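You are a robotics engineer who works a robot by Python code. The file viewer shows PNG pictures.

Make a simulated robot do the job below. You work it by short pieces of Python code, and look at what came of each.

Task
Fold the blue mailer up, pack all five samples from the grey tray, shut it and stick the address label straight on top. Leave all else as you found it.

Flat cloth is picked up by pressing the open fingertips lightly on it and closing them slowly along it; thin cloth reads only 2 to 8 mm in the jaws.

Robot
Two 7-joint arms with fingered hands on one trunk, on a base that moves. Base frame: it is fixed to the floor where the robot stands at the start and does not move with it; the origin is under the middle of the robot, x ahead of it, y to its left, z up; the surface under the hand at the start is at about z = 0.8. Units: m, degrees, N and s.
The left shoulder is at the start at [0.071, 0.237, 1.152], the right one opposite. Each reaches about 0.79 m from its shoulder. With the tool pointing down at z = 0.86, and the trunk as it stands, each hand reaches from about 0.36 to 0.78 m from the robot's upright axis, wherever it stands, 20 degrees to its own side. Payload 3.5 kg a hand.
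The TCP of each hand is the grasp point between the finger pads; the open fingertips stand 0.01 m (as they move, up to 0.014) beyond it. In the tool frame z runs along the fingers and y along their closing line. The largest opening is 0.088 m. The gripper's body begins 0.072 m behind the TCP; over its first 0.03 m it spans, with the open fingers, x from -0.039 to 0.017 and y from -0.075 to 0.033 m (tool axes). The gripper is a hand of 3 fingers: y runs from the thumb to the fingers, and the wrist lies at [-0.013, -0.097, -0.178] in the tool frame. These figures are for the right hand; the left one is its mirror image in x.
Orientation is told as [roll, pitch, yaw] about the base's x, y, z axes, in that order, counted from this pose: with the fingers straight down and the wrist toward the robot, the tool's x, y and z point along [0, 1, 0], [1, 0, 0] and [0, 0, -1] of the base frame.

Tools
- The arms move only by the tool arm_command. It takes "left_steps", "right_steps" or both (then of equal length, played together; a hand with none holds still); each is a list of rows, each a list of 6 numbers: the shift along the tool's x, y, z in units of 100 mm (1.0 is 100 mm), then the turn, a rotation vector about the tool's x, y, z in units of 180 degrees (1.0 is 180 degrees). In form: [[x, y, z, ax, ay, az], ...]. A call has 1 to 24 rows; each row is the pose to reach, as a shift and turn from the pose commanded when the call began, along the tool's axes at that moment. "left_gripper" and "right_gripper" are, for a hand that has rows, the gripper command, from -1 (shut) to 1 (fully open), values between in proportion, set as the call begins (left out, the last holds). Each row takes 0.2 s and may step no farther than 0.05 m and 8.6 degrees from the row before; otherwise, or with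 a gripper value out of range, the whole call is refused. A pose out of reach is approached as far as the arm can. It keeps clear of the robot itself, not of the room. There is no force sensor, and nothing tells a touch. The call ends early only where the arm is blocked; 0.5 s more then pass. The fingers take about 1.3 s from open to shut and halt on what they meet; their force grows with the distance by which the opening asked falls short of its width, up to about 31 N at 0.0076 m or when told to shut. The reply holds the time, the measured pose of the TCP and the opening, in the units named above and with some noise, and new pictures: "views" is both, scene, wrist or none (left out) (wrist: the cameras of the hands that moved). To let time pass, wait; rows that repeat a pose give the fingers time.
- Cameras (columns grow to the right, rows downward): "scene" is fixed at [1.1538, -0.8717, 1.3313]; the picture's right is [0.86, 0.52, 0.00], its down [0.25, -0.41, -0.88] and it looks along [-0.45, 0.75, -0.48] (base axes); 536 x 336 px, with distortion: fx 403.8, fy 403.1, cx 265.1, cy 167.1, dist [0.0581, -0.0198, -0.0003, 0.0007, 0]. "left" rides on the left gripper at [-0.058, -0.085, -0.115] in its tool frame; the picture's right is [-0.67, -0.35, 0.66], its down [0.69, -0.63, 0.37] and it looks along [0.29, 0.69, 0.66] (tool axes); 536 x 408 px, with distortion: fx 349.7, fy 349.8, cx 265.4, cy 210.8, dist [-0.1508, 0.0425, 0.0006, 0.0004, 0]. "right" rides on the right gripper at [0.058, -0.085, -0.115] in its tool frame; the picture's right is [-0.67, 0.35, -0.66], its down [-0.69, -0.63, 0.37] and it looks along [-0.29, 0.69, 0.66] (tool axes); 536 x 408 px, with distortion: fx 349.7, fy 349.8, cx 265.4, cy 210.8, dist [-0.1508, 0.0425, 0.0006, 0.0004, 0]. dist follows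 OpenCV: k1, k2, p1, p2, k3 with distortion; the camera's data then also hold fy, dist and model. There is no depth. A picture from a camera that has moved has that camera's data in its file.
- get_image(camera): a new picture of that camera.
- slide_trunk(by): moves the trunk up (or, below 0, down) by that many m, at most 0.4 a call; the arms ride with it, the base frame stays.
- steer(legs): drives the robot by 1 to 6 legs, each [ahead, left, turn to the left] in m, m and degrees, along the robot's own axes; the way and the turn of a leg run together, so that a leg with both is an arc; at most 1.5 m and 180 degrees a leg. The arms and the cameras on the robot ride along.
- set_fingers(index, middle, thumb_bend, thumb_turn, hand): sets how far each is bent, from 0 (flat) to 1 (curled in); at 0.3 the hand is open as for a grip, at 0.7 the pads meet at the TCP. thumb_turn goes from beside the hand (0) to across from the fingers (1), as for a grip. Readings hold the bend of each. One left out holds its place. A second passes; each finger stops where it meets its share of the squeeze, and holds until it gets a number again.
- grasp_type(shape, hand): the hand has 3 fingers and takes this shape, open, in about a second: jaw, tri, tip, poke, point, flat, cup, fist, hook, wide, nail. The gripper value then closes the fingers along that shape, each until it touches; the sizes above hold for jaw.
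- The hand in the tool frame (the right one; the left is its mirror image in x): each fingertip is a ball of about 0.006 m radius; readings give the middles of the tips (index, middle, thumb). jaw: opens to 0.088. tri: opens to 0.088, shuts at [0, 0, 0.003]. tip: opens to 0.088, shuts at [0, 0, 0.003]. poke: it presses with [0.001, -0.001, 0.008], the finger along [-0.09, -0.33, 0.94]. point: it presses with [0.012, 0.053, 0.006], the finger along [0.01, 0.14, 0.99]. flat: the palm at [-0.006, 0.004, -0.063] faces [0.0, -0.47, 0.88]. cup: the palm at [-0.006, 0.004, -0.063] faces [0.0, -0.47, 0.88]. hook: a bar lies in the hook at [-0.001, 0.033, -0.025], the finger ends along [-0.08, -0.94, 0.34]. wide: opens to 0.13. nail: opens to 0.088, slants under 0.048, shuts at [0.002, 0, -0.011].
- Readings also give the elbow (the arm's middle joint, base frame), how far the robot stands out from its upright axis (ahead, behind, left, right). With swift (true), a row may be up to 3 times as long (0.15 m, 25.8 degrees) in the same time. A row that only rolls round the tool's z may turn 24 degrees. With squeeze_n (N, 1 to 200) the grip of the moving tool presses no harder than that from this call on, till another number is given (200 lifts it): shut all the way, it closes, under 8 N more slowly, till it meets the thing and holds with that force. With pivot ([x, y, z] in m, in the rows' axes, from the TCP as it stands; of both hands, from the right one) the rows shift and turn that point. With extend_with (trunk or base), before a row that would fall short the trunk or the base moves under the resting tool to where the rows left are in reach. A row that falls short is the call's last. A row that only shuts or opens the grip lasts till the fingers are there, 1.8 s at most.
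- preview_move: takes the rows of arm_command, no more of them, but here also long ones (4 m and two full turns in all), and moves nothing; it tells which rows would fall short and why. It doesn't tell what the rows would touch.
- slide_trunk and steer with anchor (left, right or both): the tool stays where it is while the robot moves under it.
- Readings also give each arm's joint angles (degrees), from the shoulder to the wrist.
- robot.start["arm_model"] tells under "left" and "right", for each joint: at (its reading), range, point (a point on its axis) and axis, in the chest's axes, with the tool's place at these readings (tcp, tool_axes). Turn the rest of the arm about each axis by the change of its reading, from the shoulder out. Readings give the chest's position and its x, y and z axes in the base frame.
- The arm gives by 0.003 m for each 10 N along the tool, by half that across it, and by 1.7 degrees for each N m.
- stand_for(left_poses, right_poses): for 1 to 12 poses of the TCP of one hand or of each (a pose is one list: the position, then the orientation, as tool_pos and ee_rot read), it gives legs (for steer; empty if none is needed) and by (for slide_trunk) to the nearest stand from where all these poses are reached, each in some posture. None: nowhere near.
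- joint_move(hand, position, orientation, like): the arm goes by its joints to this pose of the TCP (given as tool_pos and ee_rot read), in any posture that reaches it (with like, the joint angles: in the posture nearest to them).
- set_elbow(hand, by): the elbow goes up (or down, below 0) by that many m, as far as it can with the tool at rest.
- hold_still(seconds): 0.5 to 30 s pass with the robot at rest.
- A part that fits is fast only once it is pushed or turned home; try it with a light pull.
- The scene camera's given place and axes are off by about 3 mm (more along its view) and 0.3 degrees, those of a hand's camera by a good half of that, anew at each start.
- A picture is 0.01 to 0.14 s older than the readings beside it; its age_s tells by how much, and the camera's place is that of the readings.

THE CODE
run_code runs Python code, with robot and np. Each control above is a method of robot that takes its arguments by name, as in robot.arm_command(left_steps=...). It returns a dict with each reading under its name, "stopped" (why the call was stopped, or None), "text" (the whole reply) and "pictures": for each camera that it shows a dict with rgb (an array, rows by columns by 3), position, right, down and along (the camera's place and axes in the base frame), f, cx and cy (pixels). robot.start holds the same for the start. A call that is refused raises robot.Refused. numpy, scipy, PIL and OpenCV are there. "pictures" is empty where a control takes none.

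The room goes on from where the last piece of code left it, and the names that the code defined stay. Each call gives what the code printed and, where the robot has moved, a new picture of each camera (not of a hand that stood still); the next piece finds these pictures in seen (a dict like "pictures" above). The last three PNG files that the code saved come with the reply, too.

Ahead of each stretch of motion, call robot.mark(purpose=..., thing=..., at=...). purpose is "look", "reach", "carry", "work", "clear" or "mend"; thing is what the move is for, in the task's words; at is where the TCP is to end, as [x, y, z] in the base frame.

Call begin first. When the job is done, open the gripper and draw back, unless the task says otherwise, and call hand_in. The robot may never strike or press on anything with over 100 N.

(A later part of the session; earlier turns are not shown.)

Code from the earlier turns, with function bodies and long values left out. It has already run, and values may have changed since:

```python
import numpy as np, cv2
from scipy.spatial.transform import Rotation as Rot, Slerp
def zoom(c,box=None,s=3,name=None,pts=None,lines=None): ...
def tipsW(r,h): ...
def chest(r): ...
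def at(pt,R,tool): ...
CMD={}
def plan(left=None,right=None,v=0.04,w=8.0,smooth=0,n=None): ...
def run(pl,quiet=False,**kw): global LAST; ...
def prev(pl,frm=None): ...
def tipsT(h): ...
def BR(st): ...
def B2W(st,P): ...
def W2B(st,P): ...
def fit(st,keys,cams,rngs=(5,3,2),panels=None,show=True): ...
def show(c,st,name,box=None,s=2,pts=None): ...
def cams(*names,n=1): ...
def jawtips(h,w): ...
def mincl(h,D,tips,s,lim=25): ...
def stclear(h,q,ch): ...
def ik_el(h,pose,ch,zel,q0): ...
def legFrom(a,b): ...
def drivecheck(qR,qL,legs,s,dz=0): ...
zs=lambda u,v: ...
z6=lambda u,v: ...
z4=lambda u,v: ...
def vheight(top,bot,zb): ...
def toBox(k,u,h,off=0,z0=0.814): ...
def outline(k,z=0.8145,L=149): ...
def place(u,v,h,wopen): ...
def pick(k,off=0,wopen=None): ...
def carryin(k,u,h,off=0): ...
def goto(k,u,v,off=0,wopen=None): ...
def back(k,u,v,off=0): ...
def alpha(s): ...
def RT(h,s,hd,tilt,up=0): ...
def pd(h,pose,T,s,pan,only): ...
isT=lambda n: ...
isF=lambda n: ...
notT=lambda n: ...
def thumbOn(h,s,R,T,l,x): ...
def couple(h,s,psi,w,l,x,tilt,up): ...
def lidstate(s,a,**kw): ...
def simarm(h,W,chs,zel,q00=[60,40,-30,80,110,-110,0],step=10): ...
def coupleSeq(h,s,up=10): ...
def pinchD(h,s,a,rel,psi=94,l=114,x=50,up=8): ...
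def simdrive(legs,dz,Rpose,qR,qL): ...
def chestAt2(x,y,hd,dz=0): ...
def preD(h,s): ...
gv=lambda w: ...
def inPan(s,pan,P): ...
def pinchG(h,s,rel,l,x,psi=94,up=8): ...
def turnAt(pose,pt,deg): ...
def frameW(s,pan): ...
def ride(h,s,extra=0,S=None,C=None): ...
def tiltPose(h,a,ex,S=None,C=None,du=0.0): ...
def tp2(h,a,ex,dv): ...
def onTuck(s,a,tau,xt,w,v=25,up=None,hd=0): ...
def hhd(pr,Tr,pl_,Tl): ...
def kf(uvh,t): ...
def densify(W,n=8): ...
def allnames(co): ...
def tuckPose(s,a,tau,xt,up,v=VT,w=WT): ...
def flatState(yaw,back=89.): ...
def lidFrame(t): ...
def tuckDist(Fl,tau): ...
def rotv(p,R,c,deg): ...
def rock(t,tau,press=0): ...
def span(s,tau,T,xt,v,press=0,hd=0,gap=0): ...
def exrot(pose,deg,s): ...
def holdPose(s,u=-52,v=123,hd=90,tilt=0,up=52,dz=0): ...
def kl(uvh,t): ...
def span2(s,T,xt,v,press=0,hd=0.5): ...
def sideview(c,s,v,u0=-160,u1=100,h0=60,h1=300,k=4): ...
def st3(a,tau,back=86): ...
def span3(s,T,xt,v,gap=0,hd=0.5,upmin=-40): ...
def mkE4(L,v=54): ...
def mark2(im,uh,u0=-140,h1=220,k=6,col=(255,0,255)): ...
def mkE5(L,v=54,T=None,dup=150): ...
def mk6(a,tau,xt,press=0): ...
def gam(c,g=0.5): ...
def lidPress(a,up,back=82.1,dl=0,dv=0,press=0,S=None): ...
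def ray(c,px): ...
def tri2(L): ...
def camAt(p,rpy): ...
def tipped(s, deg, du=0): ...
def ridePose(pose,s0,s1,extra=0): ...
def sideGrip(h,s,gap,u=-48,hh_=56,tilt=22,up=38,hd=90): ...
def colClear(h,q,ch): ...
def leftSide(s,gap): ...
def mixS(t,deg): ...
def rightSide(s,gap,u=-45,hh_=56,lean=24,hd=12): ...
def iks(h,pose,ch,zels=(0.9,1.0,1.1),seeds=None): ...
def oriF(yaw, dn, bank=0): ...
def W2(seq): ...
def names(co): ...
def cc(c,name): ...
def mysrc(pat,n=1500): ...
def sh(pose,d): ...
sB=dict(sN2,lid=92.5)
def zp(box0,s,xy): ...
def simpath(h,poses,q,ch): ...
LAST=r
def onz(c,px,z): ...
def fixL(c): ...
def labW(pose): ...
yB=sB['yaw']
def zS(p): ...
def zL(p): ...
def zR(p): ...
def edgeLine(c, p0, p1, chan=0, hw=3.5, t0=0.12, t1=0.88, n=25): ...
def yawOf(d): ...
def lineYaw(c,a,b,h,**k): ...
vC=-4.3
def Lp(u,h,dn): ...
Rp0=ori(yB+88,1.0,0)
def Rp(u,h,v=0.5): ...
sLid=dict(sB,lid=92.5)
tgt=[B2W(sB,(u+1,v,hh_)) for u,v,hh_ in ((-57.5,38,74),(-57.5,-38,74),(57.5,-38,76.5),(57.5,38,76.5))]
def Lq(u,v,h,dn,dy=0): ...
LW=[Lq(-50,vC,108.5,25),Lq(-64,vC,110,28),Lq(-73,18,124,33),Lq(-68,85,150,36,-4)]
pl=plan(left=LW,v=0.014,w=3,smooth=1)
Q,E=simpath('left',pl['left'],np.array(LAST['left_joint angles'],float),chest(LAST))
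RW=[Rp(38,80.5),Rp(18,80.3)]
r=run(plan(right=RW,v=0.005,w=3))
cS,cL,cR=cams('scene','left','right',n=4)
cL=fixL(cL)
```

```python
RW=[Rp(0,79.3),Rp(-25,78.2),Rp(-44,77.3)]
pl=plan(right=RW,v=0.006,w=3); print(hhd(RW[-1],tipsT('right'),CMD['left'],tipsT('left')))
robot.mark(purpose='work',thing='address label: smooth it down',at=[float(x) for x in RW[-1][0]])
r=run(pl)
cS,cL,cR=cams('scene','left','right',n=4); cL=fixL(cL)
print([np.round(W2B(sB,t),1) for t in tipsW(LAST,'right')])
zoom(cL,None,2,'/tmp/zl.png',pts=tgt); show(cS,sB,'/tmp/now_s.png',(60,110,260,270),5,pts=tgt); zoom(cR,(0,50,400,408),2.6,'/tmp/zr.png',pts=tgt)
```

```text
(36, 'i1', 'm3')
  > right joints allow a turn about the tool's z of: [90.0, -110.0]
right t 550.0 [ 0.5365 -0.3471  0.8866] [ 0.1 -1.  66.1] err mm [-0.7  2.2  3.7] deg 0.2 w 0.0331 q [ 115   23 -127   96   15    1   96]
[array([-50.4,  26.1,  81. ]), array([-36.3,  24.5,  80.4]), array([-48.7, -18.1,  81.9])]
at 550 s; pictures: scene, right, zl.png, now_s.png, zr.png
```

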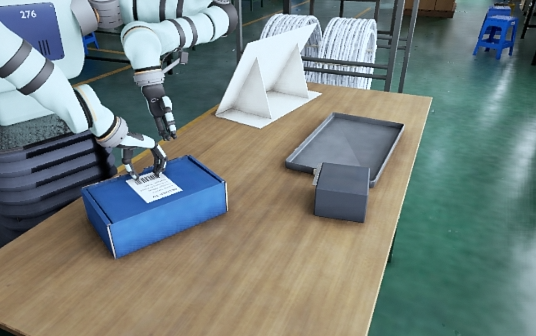

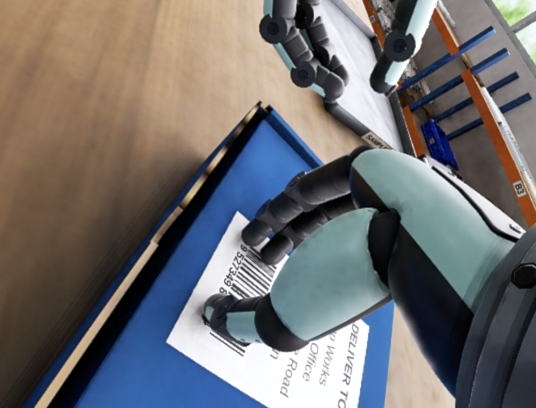

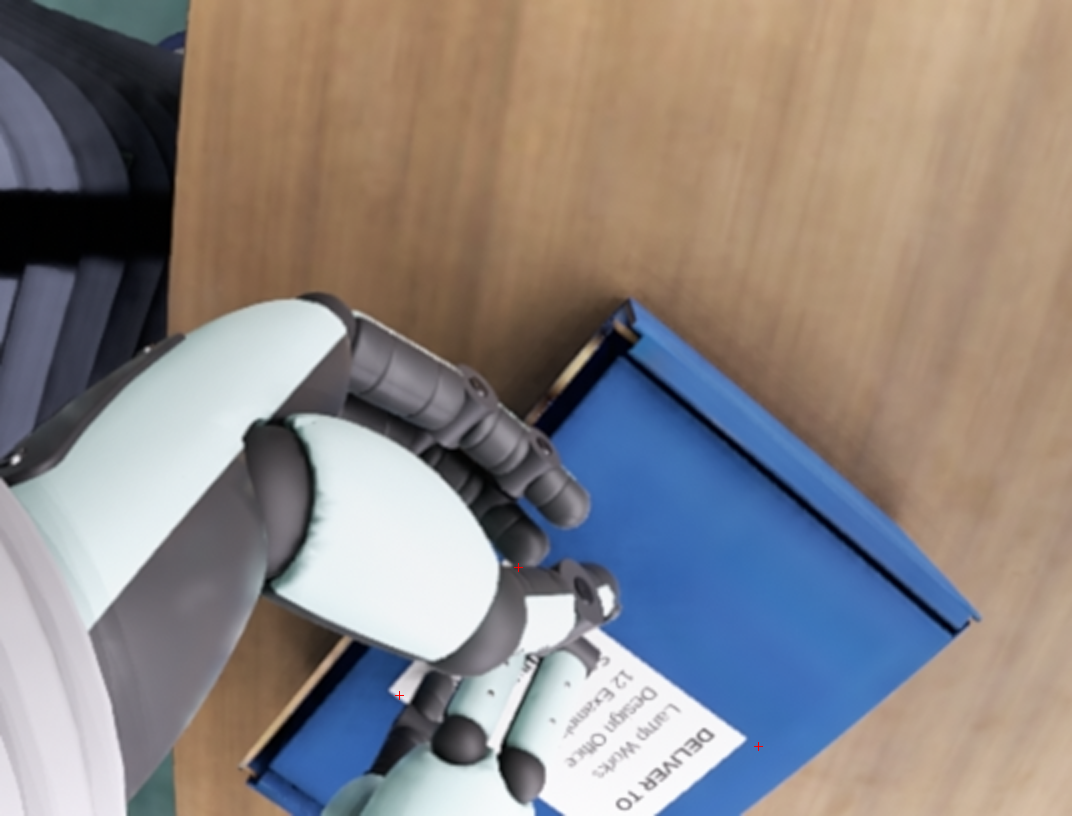

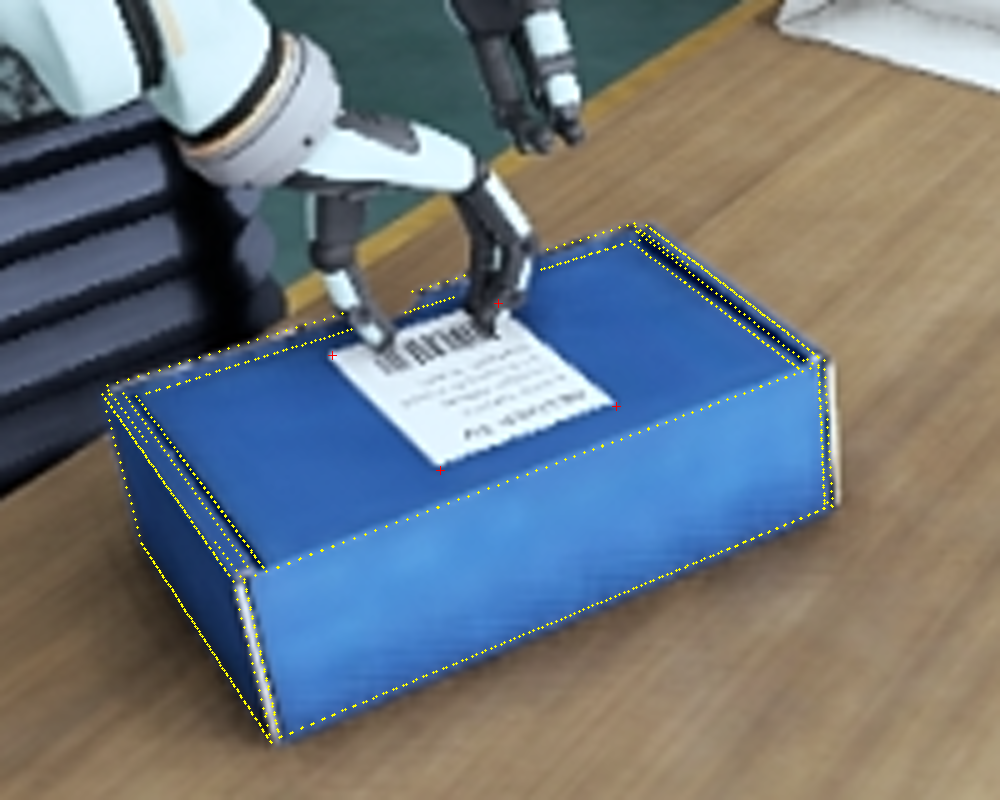

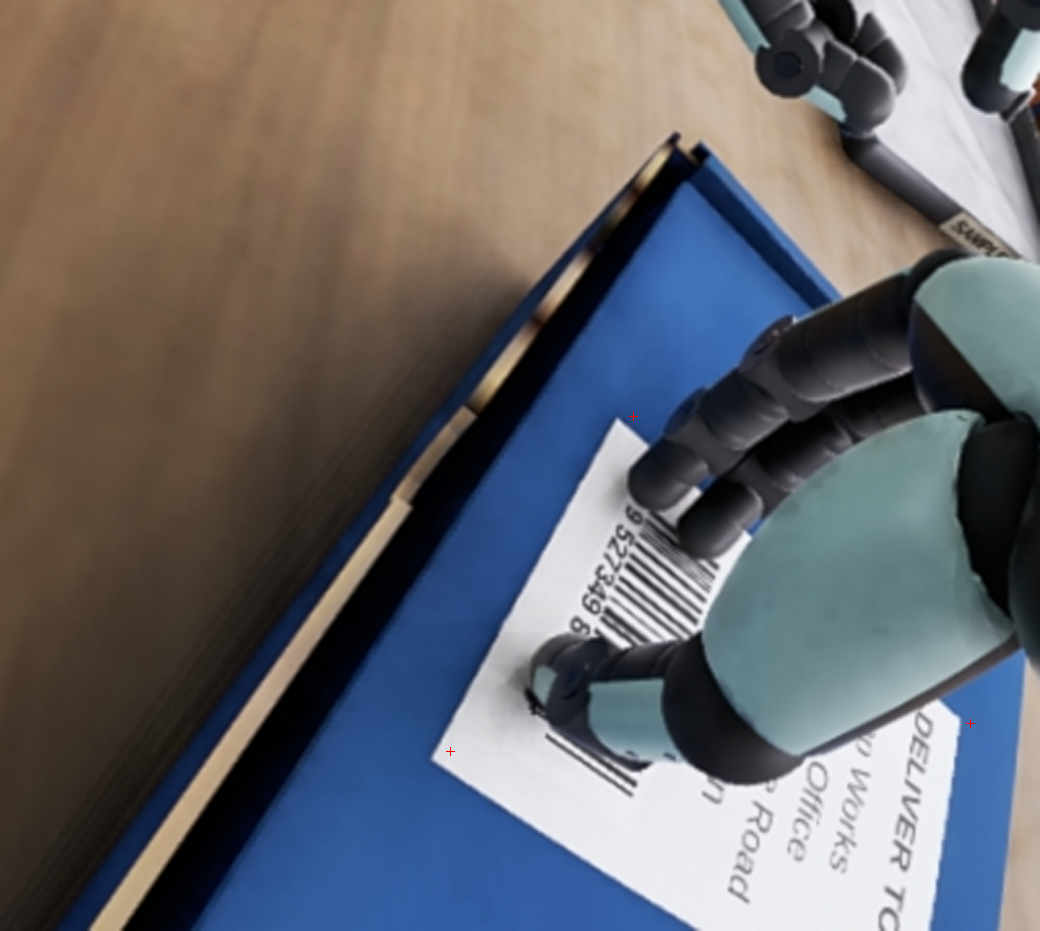

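```python
RW=[Rp(-40,77.6,-1),Rp(0,79.2,-1),Rp(43,80.6,-1)]
pl=plan(right=RW,v=0.007,w=3); print(len(pl['right']))
robot.mark(purpose='work',thing='address label: smooth it down',at=[float(x) for x in RW[-1][0]])
r=run(pl,right_gripper=2*0.008/0.13-1)
cS,cL,cR=cams('scene','left','right',n=4); cL=fixL(cL)
print([np.round(W2B(sB,t),1) for t in tipsW(LAST,'right')])
zoom(cL,None,2,'/tmp/zl.png',pts=tgt); show(cS,sB,'/tmp/now_s.png',(60,110,260,270),5,pts=tgt); zoom(cR,(0,50,400,408),2.6,'/tmp/zr.png',pts=tgt)
```

```text
14
  > right joints allow a turn about the tool's z of: [60.0, -50.0]
right t 553.3 [ 0.6153 -0.3807  0.8891] [ 0.5 -1.2 66. ] err mm [-2.1  2.2  2.9] deg 0.6 w 0.0098 q [ 112   20 -131   75   10   22   91]
[array([34.3, 10.3, 83.4]), array([48.8,  9.5, 83.8]), array([ 38.7, -11.1,  84.1])]
at 553 s; pictures: scene, right, zl.png, now_s.png, zr.png
```

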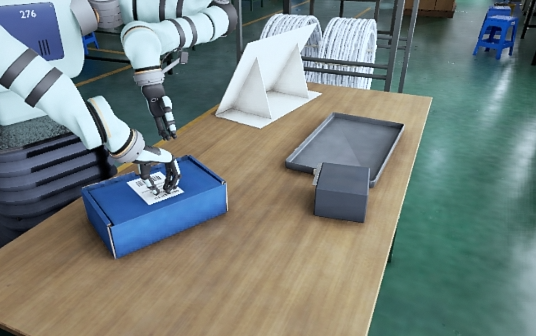

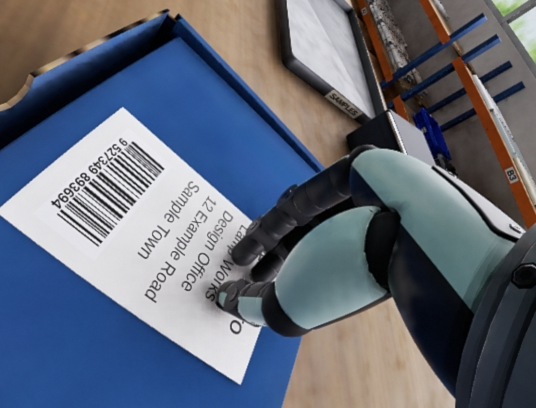

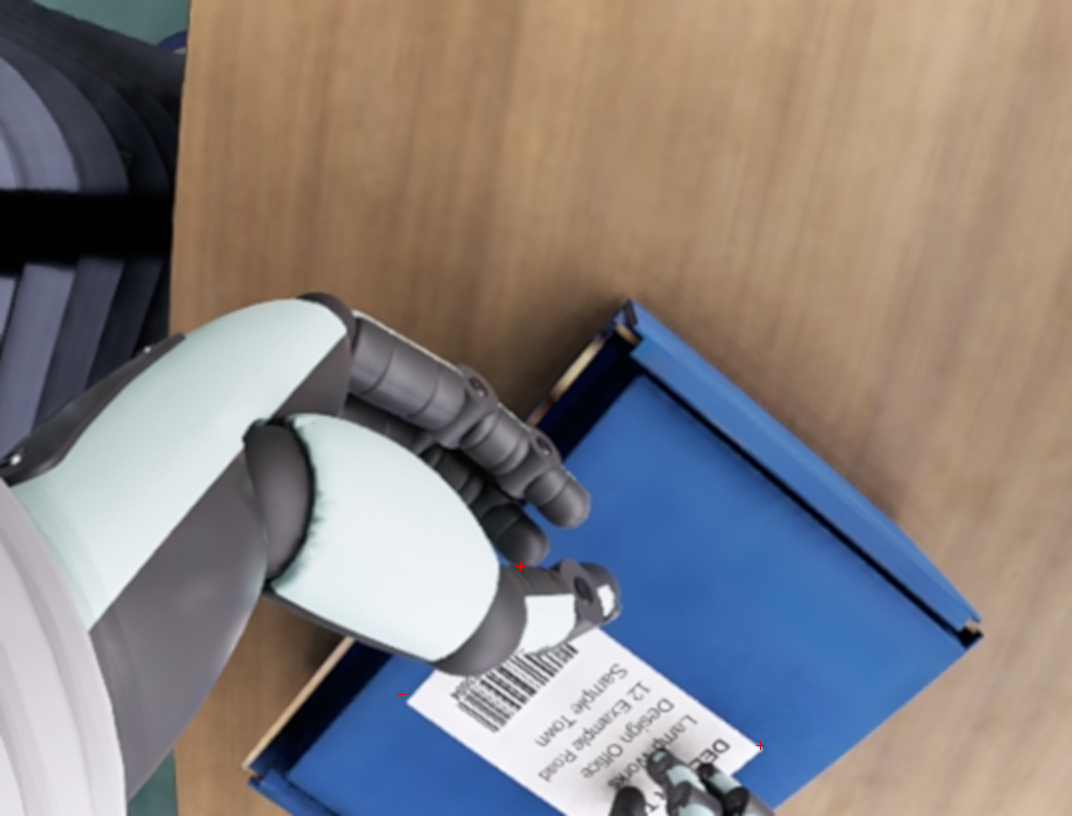

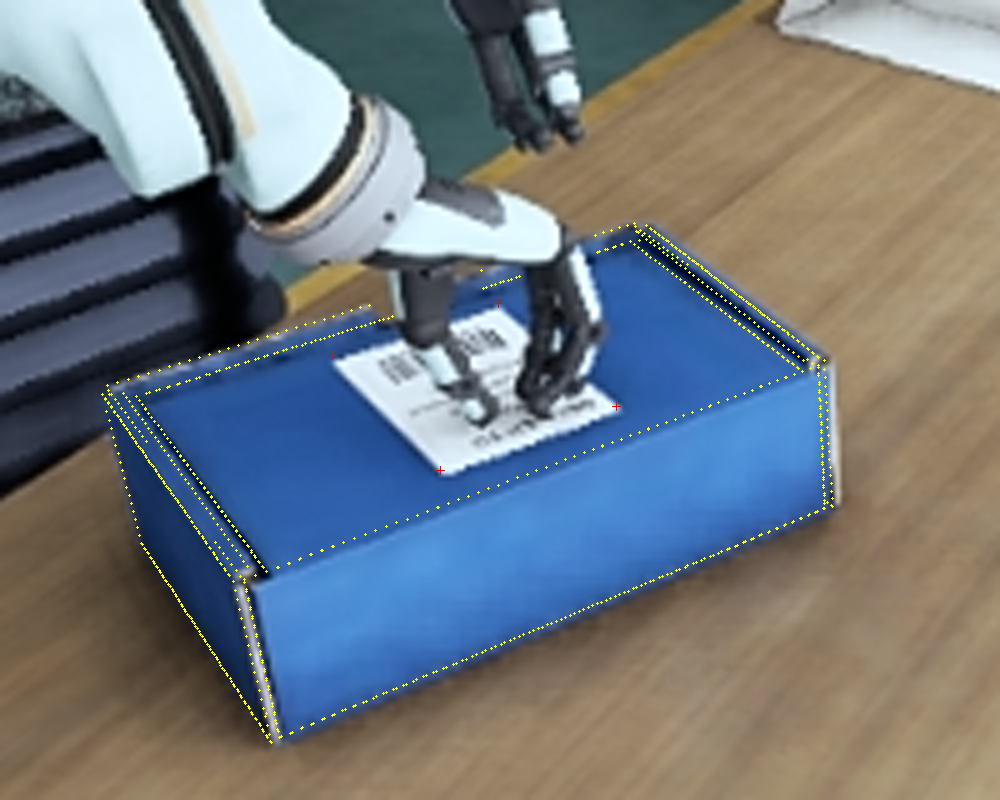

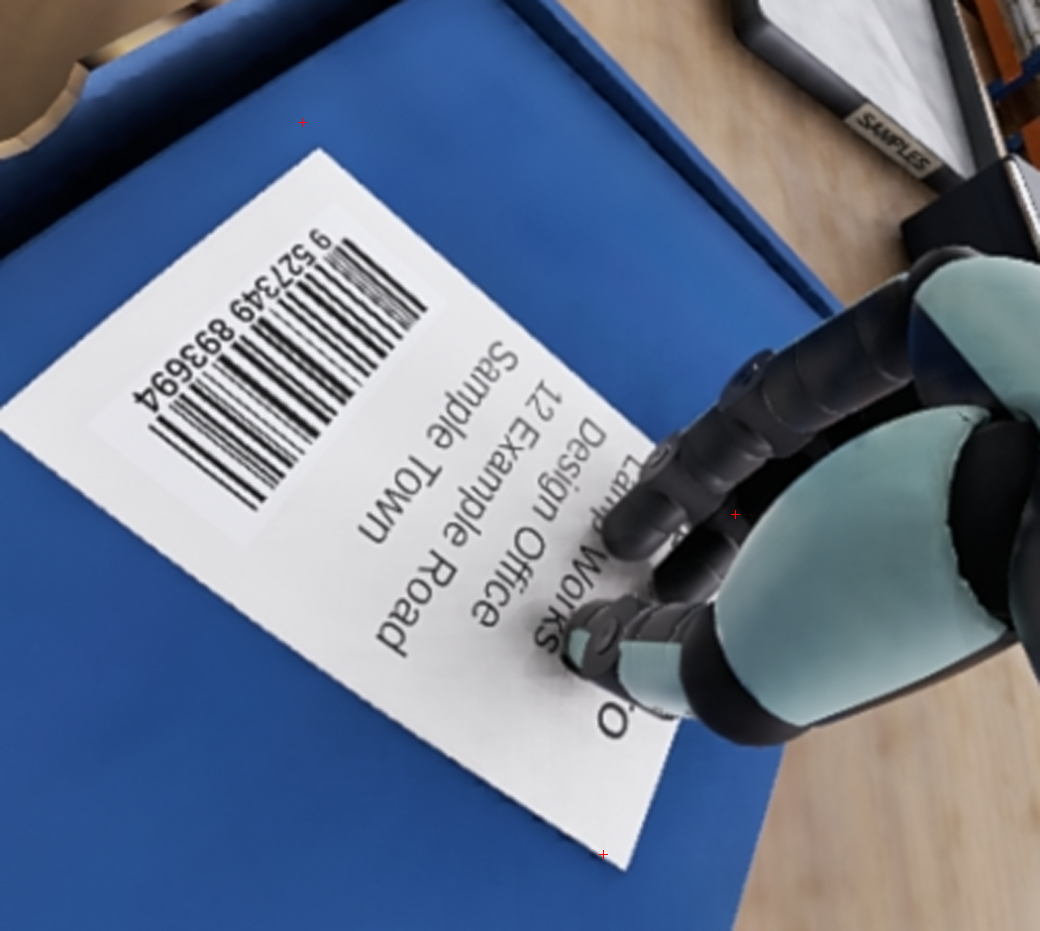

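```python
RW=[Rp(22,80.0,-1)]
robot.mark(purpose='mend',thing='blue mailer: draw the lid forward square again',at=[float(x) for x in RW[-1][0]])
r=run(plan(right=RW,v=0.005,w=3))
cS,cL,cR=cams('scene','left','right',n=4); cL=fixL(cL)
print([np.round(W2B(sB,t),1) for t in tipsW(LAST,'right')])
zoom(cL,None,2,'/tmp/zl.png',pts=tgt); show(cS,sB,'/tmp/now_s.png',(60,110,260,270),5,pts=tgt); zoom(cR,(0,0,400,408),2.4,'/tmp/zr.png',pts=tgt)
```

```text
> right joints allow a turn about the tool's z of: [70.0, -60.0]
right t 555.0 [ 0.5999 -0.3756  0.8879] [ 0.1 -1.2 66.1] err mm [ 2.  -0.5  2.3] deg 0.3 w 0.0103 q [ 113   22 -130   81   12   16   92]
[array([18.1,  9.3, 82.2]), array([32.2, 10.3, 82.3]), array([ 22.3, -11.3,  83.1])]
at 555 s; pictures: scene, right, zl.png, now_s.png, zr.png
```

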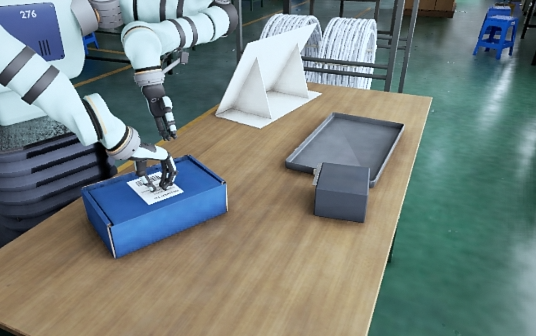

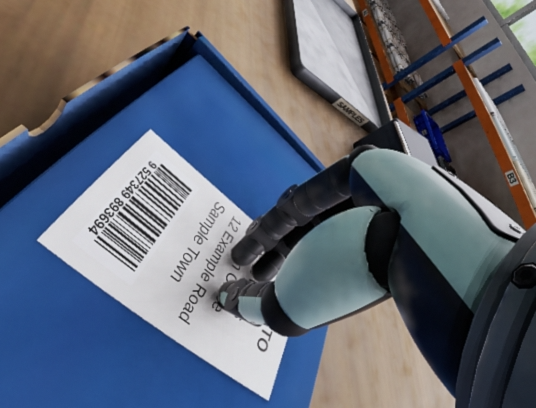

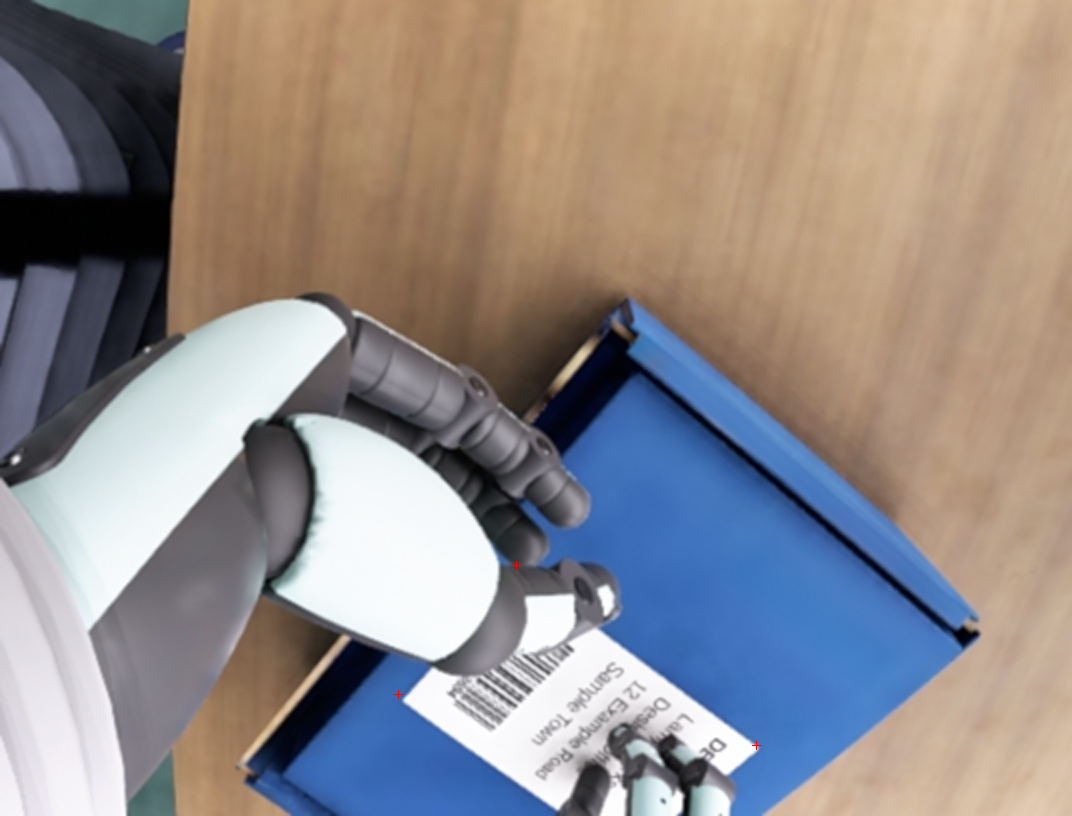

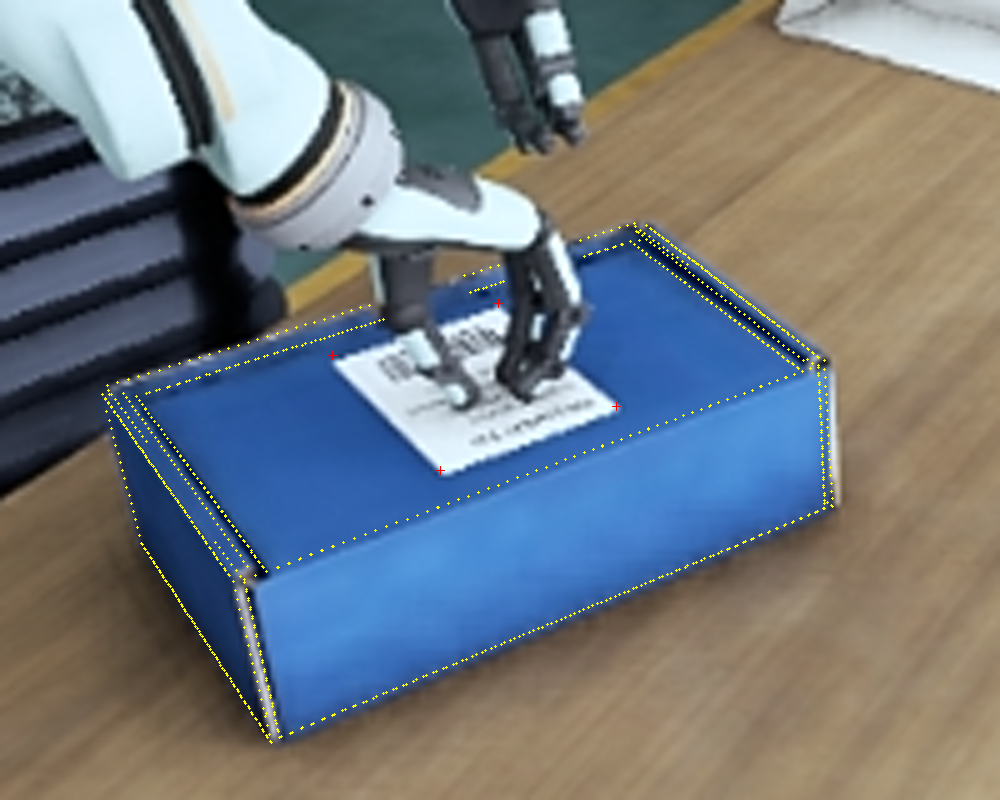

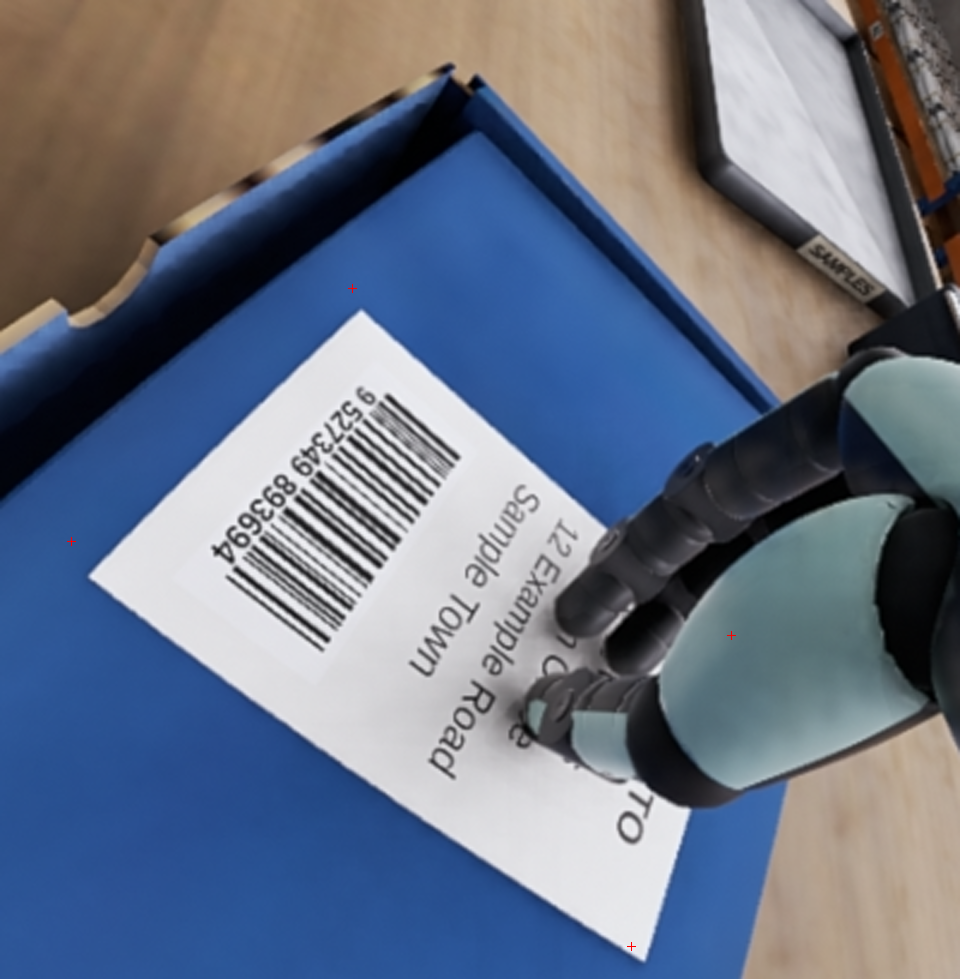

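```python
sQ=fit(dict(sB,back=84.5,lid=97.5,front=85.5),['back','front'],[cS,cL,cR],[3,2,2]); sQ['lid']=182-sQ['back']
TL2=tipsT('left'); TR2=tipsT('right')
def Lth(u,v,h,dn=36): return at(B2W(sB,(u,v,h)),oriF(yB-2,dn),TL2[2])
Rside=Rot.from_rotvec(np.radians(6)*(BR(sB)@np.array([0,1.,0]))).as_matrix()@Rp0
def Rix(u,v,h,R=Rside): return at(B2W(sB,(u,v,h)),R,TR2[0])
LW=[Lth(-92,62,135),Lth(-108,35,95),Lth(-104,25,62),Lth(-96,25,60)]
RW=[Rix(24,9,96,Rp0),Rix(80,18,104),Rix(108,24,90),Rix(104,25,64),Rix(98,25,62)]
pl=plan(left=LW,right=RW,v=0.016,w=3,smooth=1); print(len(pl['left']),prev(pl))
print(mincl('left',pl['left'],TL2,sQ,20)); print(mincl('right',pl['right'][1:],TR2,sQ,20))
print(min(hhd(a_,TR2,b_,TL2)[0] for a_,b_ in zip(pl['right'],pl['left'])))
Q,E=simpath('left',pl['left'],np.array(LAST['left_joint angles'],float),chest(LAST))
print([(colClear('left',q,chest(LAST))[0],round(stclear('left',q,chest(LAST)),3)) for q in Q[::2]],np.round(Q[-1]),E.max())
Q,E=simpath('right',pl['right'],np.array(LAST['right_joint angles'],float),chest(LAST)); print(np.round(Q[-1]),E.max())
sUp=dict(sB,back=90,front=90,lid=92)
print(mincl('left',[Lth(-86,25,60)],TL2,sUp,10),mincl('right',[Rix(87,25,62)],TR2,sUp,10))
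show(cR,sQ,'/tmp/zr.png',(0,0,400,408),2.4); show(cL,sQ,'/tmp/zl.png',None,2)
```

```text
{'back': (82.3, 1.0), 'front': (85.9, 0.3)} n 134 med 0.57
10 every row is in reach
left fingertips at the last pose, as now bent (base frame): [[0.488, -0.297, 0.844], [0.482, -0.311, 0.845], [0.497, -0.307, 0.863]]
right fingertips at the last pose, as now bent (base frame): [[0.678, -0.379, 0.864], [0.691, -0.384, 0.862], [0.674, -0.4, 0.864]]
{'front': (4.3, 't2', 9)}
{'lid': (2.7, 'i2', 8), 'back': (1.3, 'i2', 8)}
86
[(np.float64(0.112), 0.079), (np.float64(0.085), 0.082), (np.float64(0.066), 0.086), (np.float64(0.053), 0.095), (np.float64(0.054), 0.102)] [  60.   46.  -78.  129.   75. -103.  -63.] 8.616374659804765e-05
[  95.   10. -121.   32.  -20.   55.   96.] 0.00018344796756655655
{'front': (-1.3, 't2', 0), 'lid': (6.1, 't2', 0), 'tuck': (1.5, 't2', 0)} {'back': (0.2, 'i2', 0), 'lid': (1.9, 'i2', 0)}
at 555 s; pictures: scene, zr.png, zl.png
```

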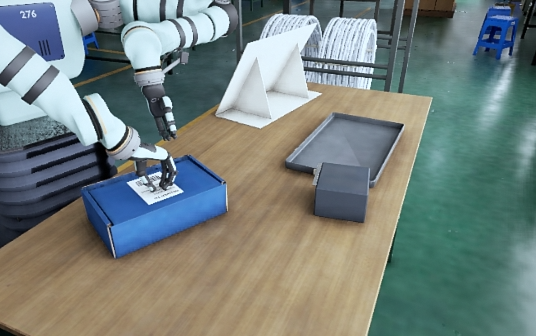

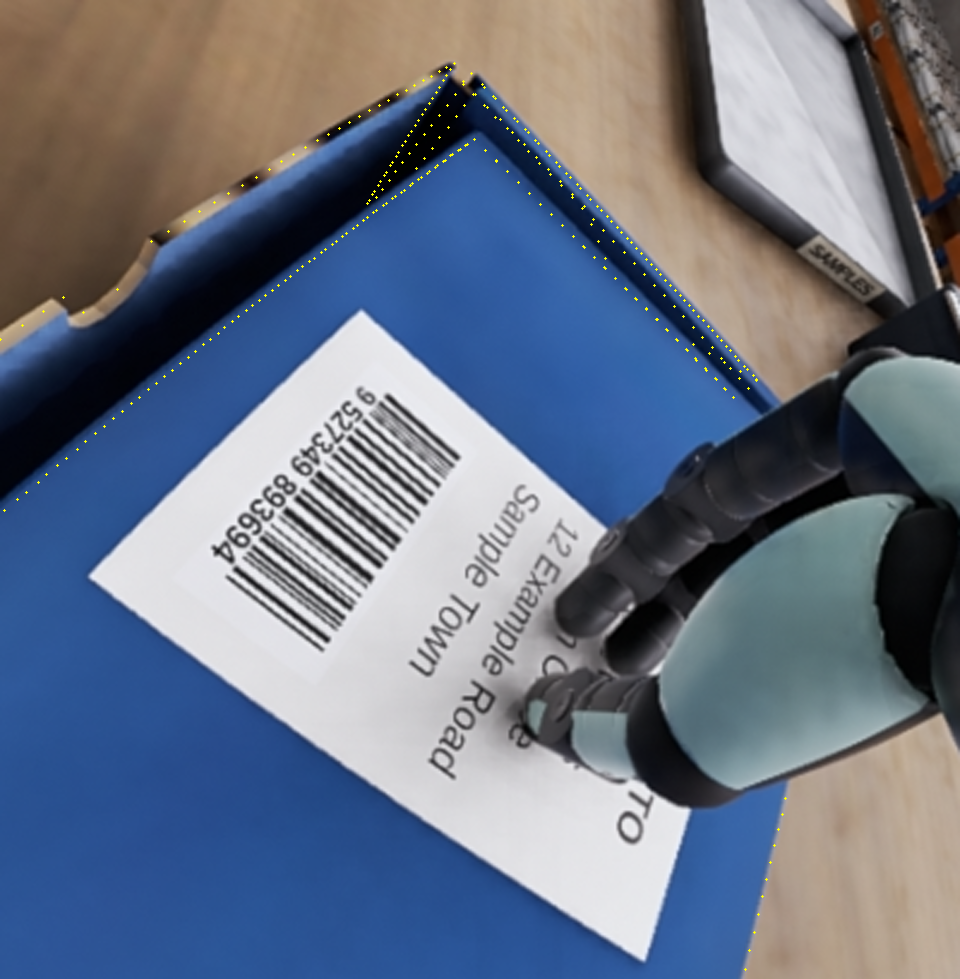

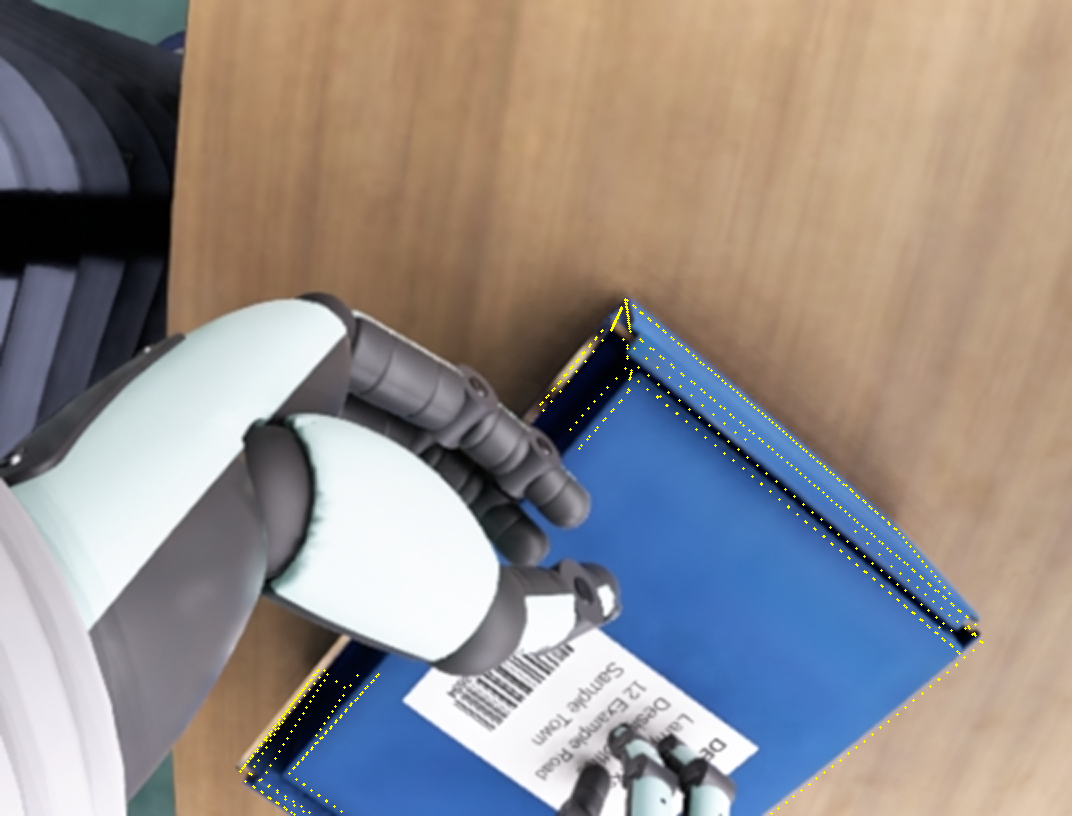

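```python
Rside=Rot.from_rotvec(np.radians(2)*(BR(sB)@np.array([0,1.,0]))).as_matrix()@Rp0
LW=[Lth(-92,58,135),Lth(-108,27,95),Lth(-104,15,60),Lth(-96,15,57)]
RW=[Rix(24,9,97,Rp0),Rix(80,12,106,Rside),Rix(110,15,94,Rside),Rix(107,15,68,Rside),Rix(100,15,65,Rside)]
pl=plan(left=LW,right=RW,v=0.016,w=3,smooth=1); print(len(pl['left']),prev(pl))
print(mincl('left',pl['left'],TL2,sQ,20)); print(mincl('right',pl['right'][1:],TR2,sQ,20))
Q,E=simpath('left',pl['left'],np.array(LAST['left_joint angles'],float),chest(LAST)); print(min(colClear('left',q,chest(LAST))[0] for q in Q))
Q,E=simpath('right',pl['right'],np.array(LAST['right_joint angles'],float),chest(LAST)); print(Q[:,3].min(),E.max())
robot.mark(purpose='mend',thing='blue mailer: square up the front and back walls',at=[float(x) for x in Rix(86,15,65,Rside)[0]])
r=run(pl,quiet=True)
r=run(plan(left=[Lth(-85.5,15,57)],right=[Rix(85.5,15,65,Rside)],v=0.004,w=3))
cS,cL,cR=cams('scene','left','right',n=4); cL=fixL(cL)
print([np.round(W2B(sB,t),1) for t in tipsW(LAST,'right')],[np.round(W2B(sB,t),1) for t in tipsW(LAST,'left')])
zoom(cL,None,2,'/tmp/zl.png'); show(cS,sUp,'/tmp/now_s.png',(60,110,260,270),5); zoom(cR,None,2,'/tmp/zr.png')
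```

```text
11 every row is in reach
left fingertips at the last pose, as now bent (base frame): [[0.484, -0.306, 0.841], [0.478, -0.32, 0.842], [0.494, -0.316, 0.86]]
right fingertips at the last pose, as now bent (base frame): [[0.676, -0.389, 0.867], [0.69, -0.394, 0.866], [0.673, -0.41, 0.867]]
{'front': (4.5, 't2', 10)}
{'lid': (3.8, 'i2', 9), 'back': (2.4, 'i2', 9)}
0.05
41.61821937729882 0.0001763765414685329
  > left joints allow a turn about the tool's z of: [140.0, -180.0]
  > right joints allow a turn about the tool's z of: [40.0, -20.0]
left t 559.7 [ 0.4944 -0.3166  0.8515] [ -0.4  53.5 155.6] err mm [-2.8  1.8 -0.2] deg 0.6 w 0.0112 q [  61   44  -78  128   76 -104  -63]
right t 559.7 [ 0.6655 -0.3967  0.87  ] [ 2.1 -1.3 66.2] err mm [ 0.7 -1.4 -0.6] deg 0.4 w 0.0078 q [ 102   16 -126   52   -9   38   96]
[array([86.7, 14.5, 63.8]), array([101.2,  13.6,  63.7]), array([91. , -6.6, 65.2])] [array([-101.1,   21.1,   37.4]), array([-101.4,    6. ,   37.5]), array([-89.1,  14.9,  54.1])]
at 560 s; pictures: scene, right, left, zl.png, now_s.png, zr.png
```

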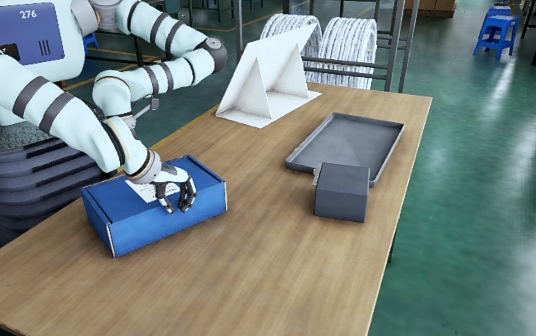

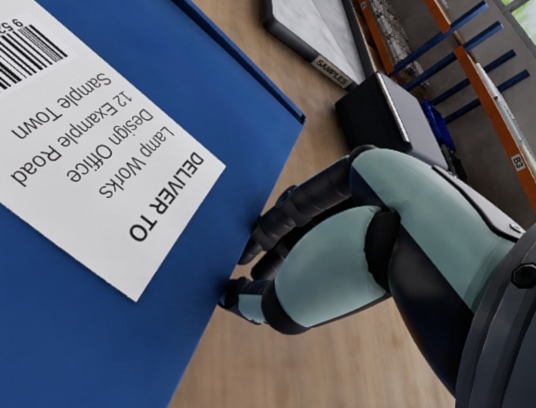

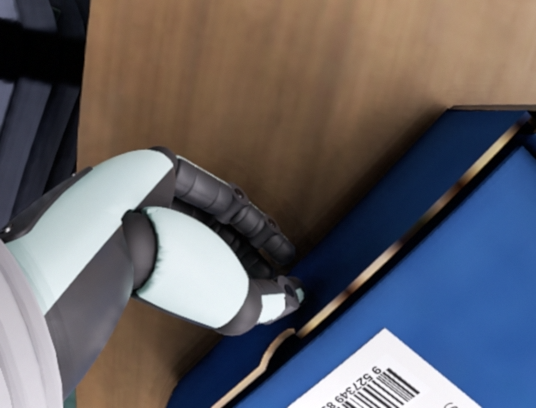

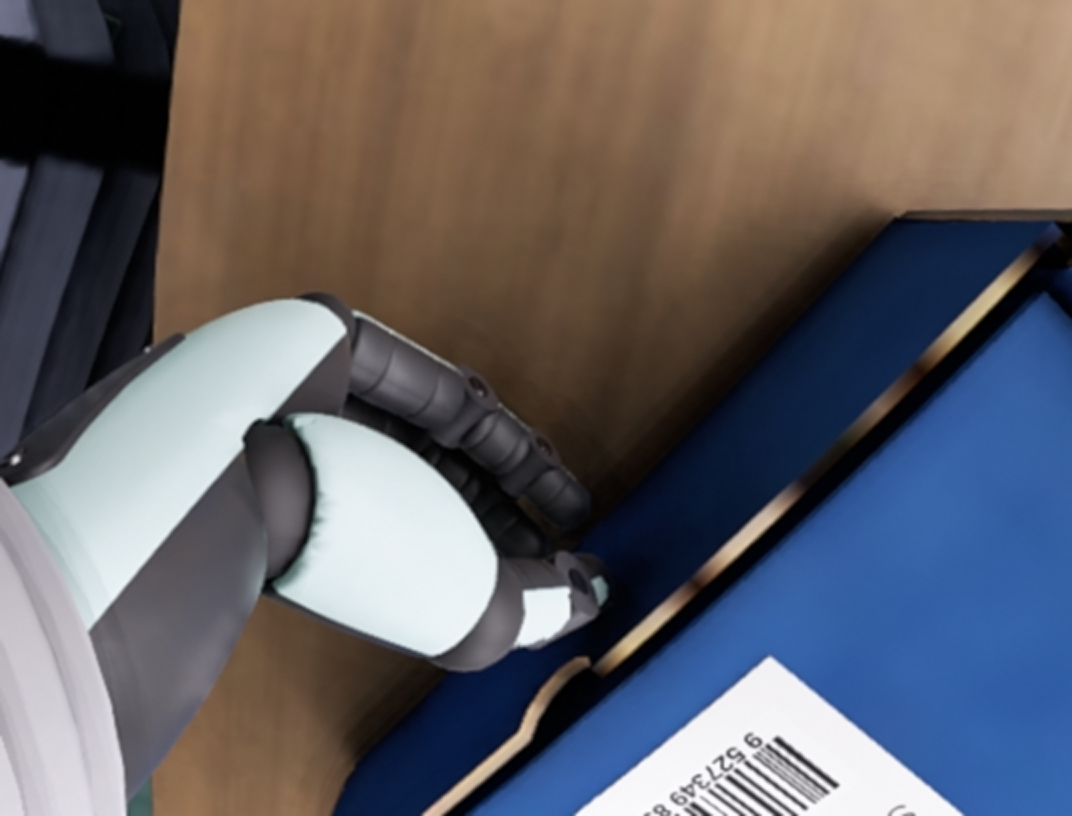

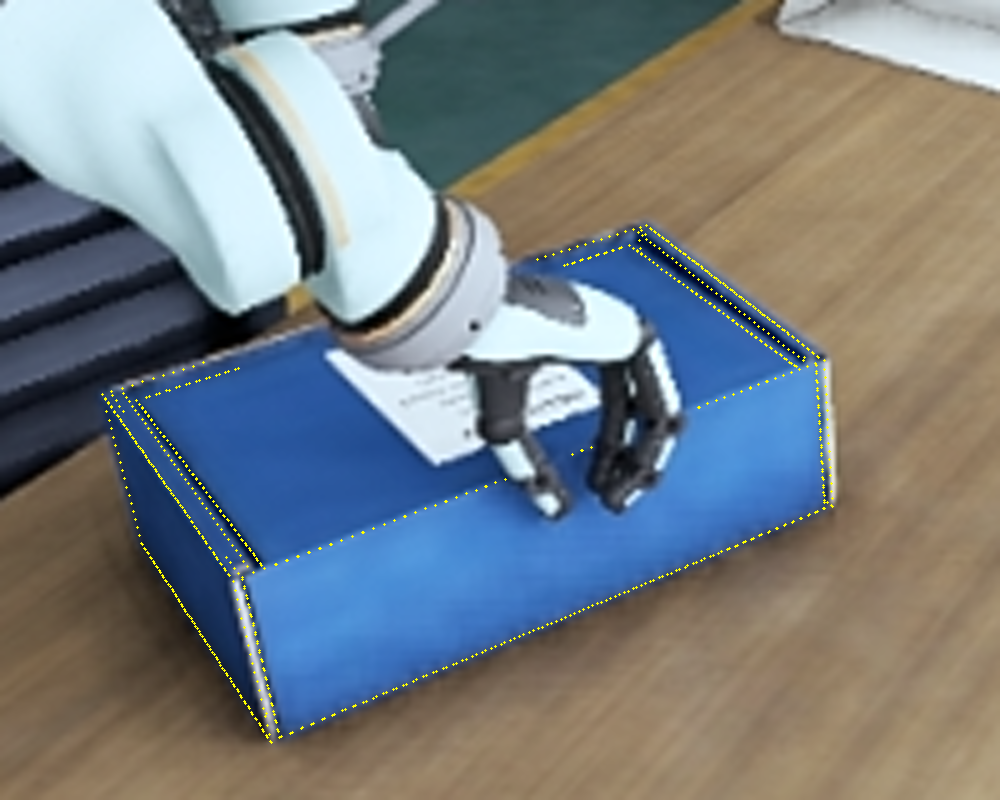

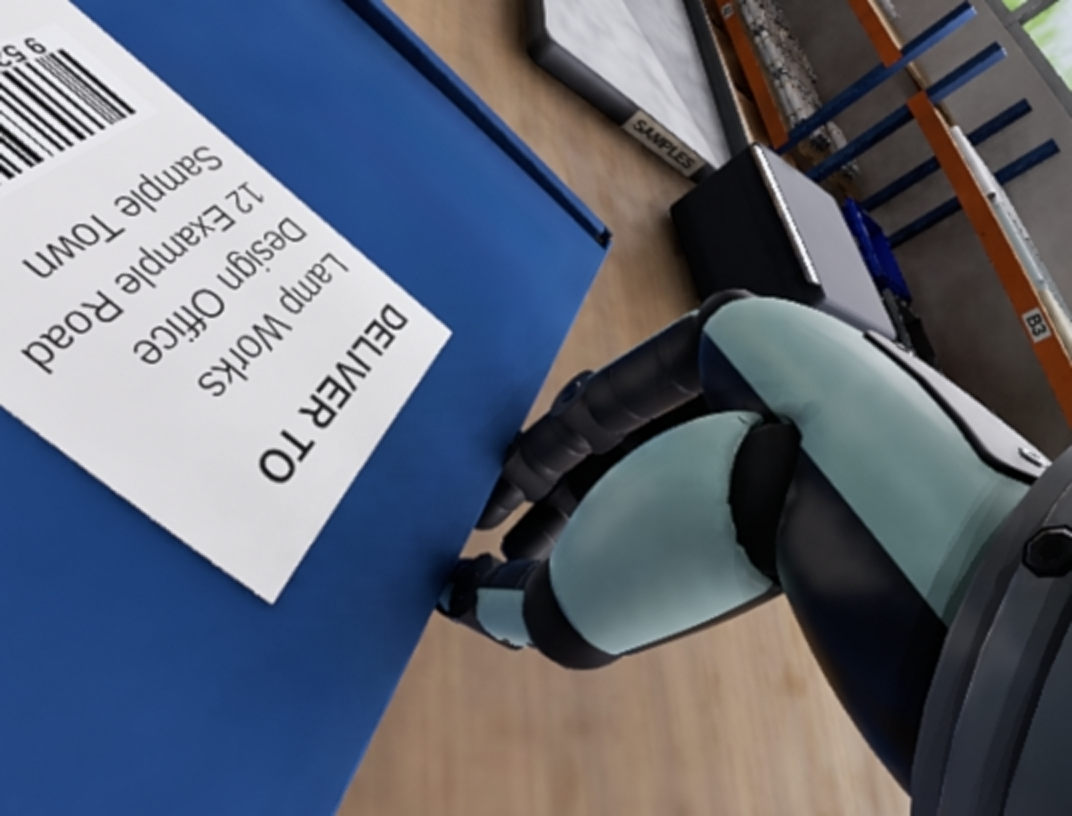

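```python
sU=fit(dict(sB,back=89,front=88,lid=93),['x','y','yaw','back','front'],[cS,cL,cR],[4,3,2]); 
print(W2B(sB,B2W(sU,(0,0,0))))
show(cL,sU,'/tmp/zl.png',(160,80,536,408),3); show(cR,sU,'/tmp/zr.png',None,2)
```

```text
{'x': (0.5767, 0.7), 'y': (-0.3667, 0.4), 'yaw': (-21.6, 0.3), 'back': (89.8, 1.5), 'front': (88.5, 0.6)} n 78 med 0.24
[-1.827  -0.5453  0.    ]
at 560 s; pictures: zl.png, zr.png
```

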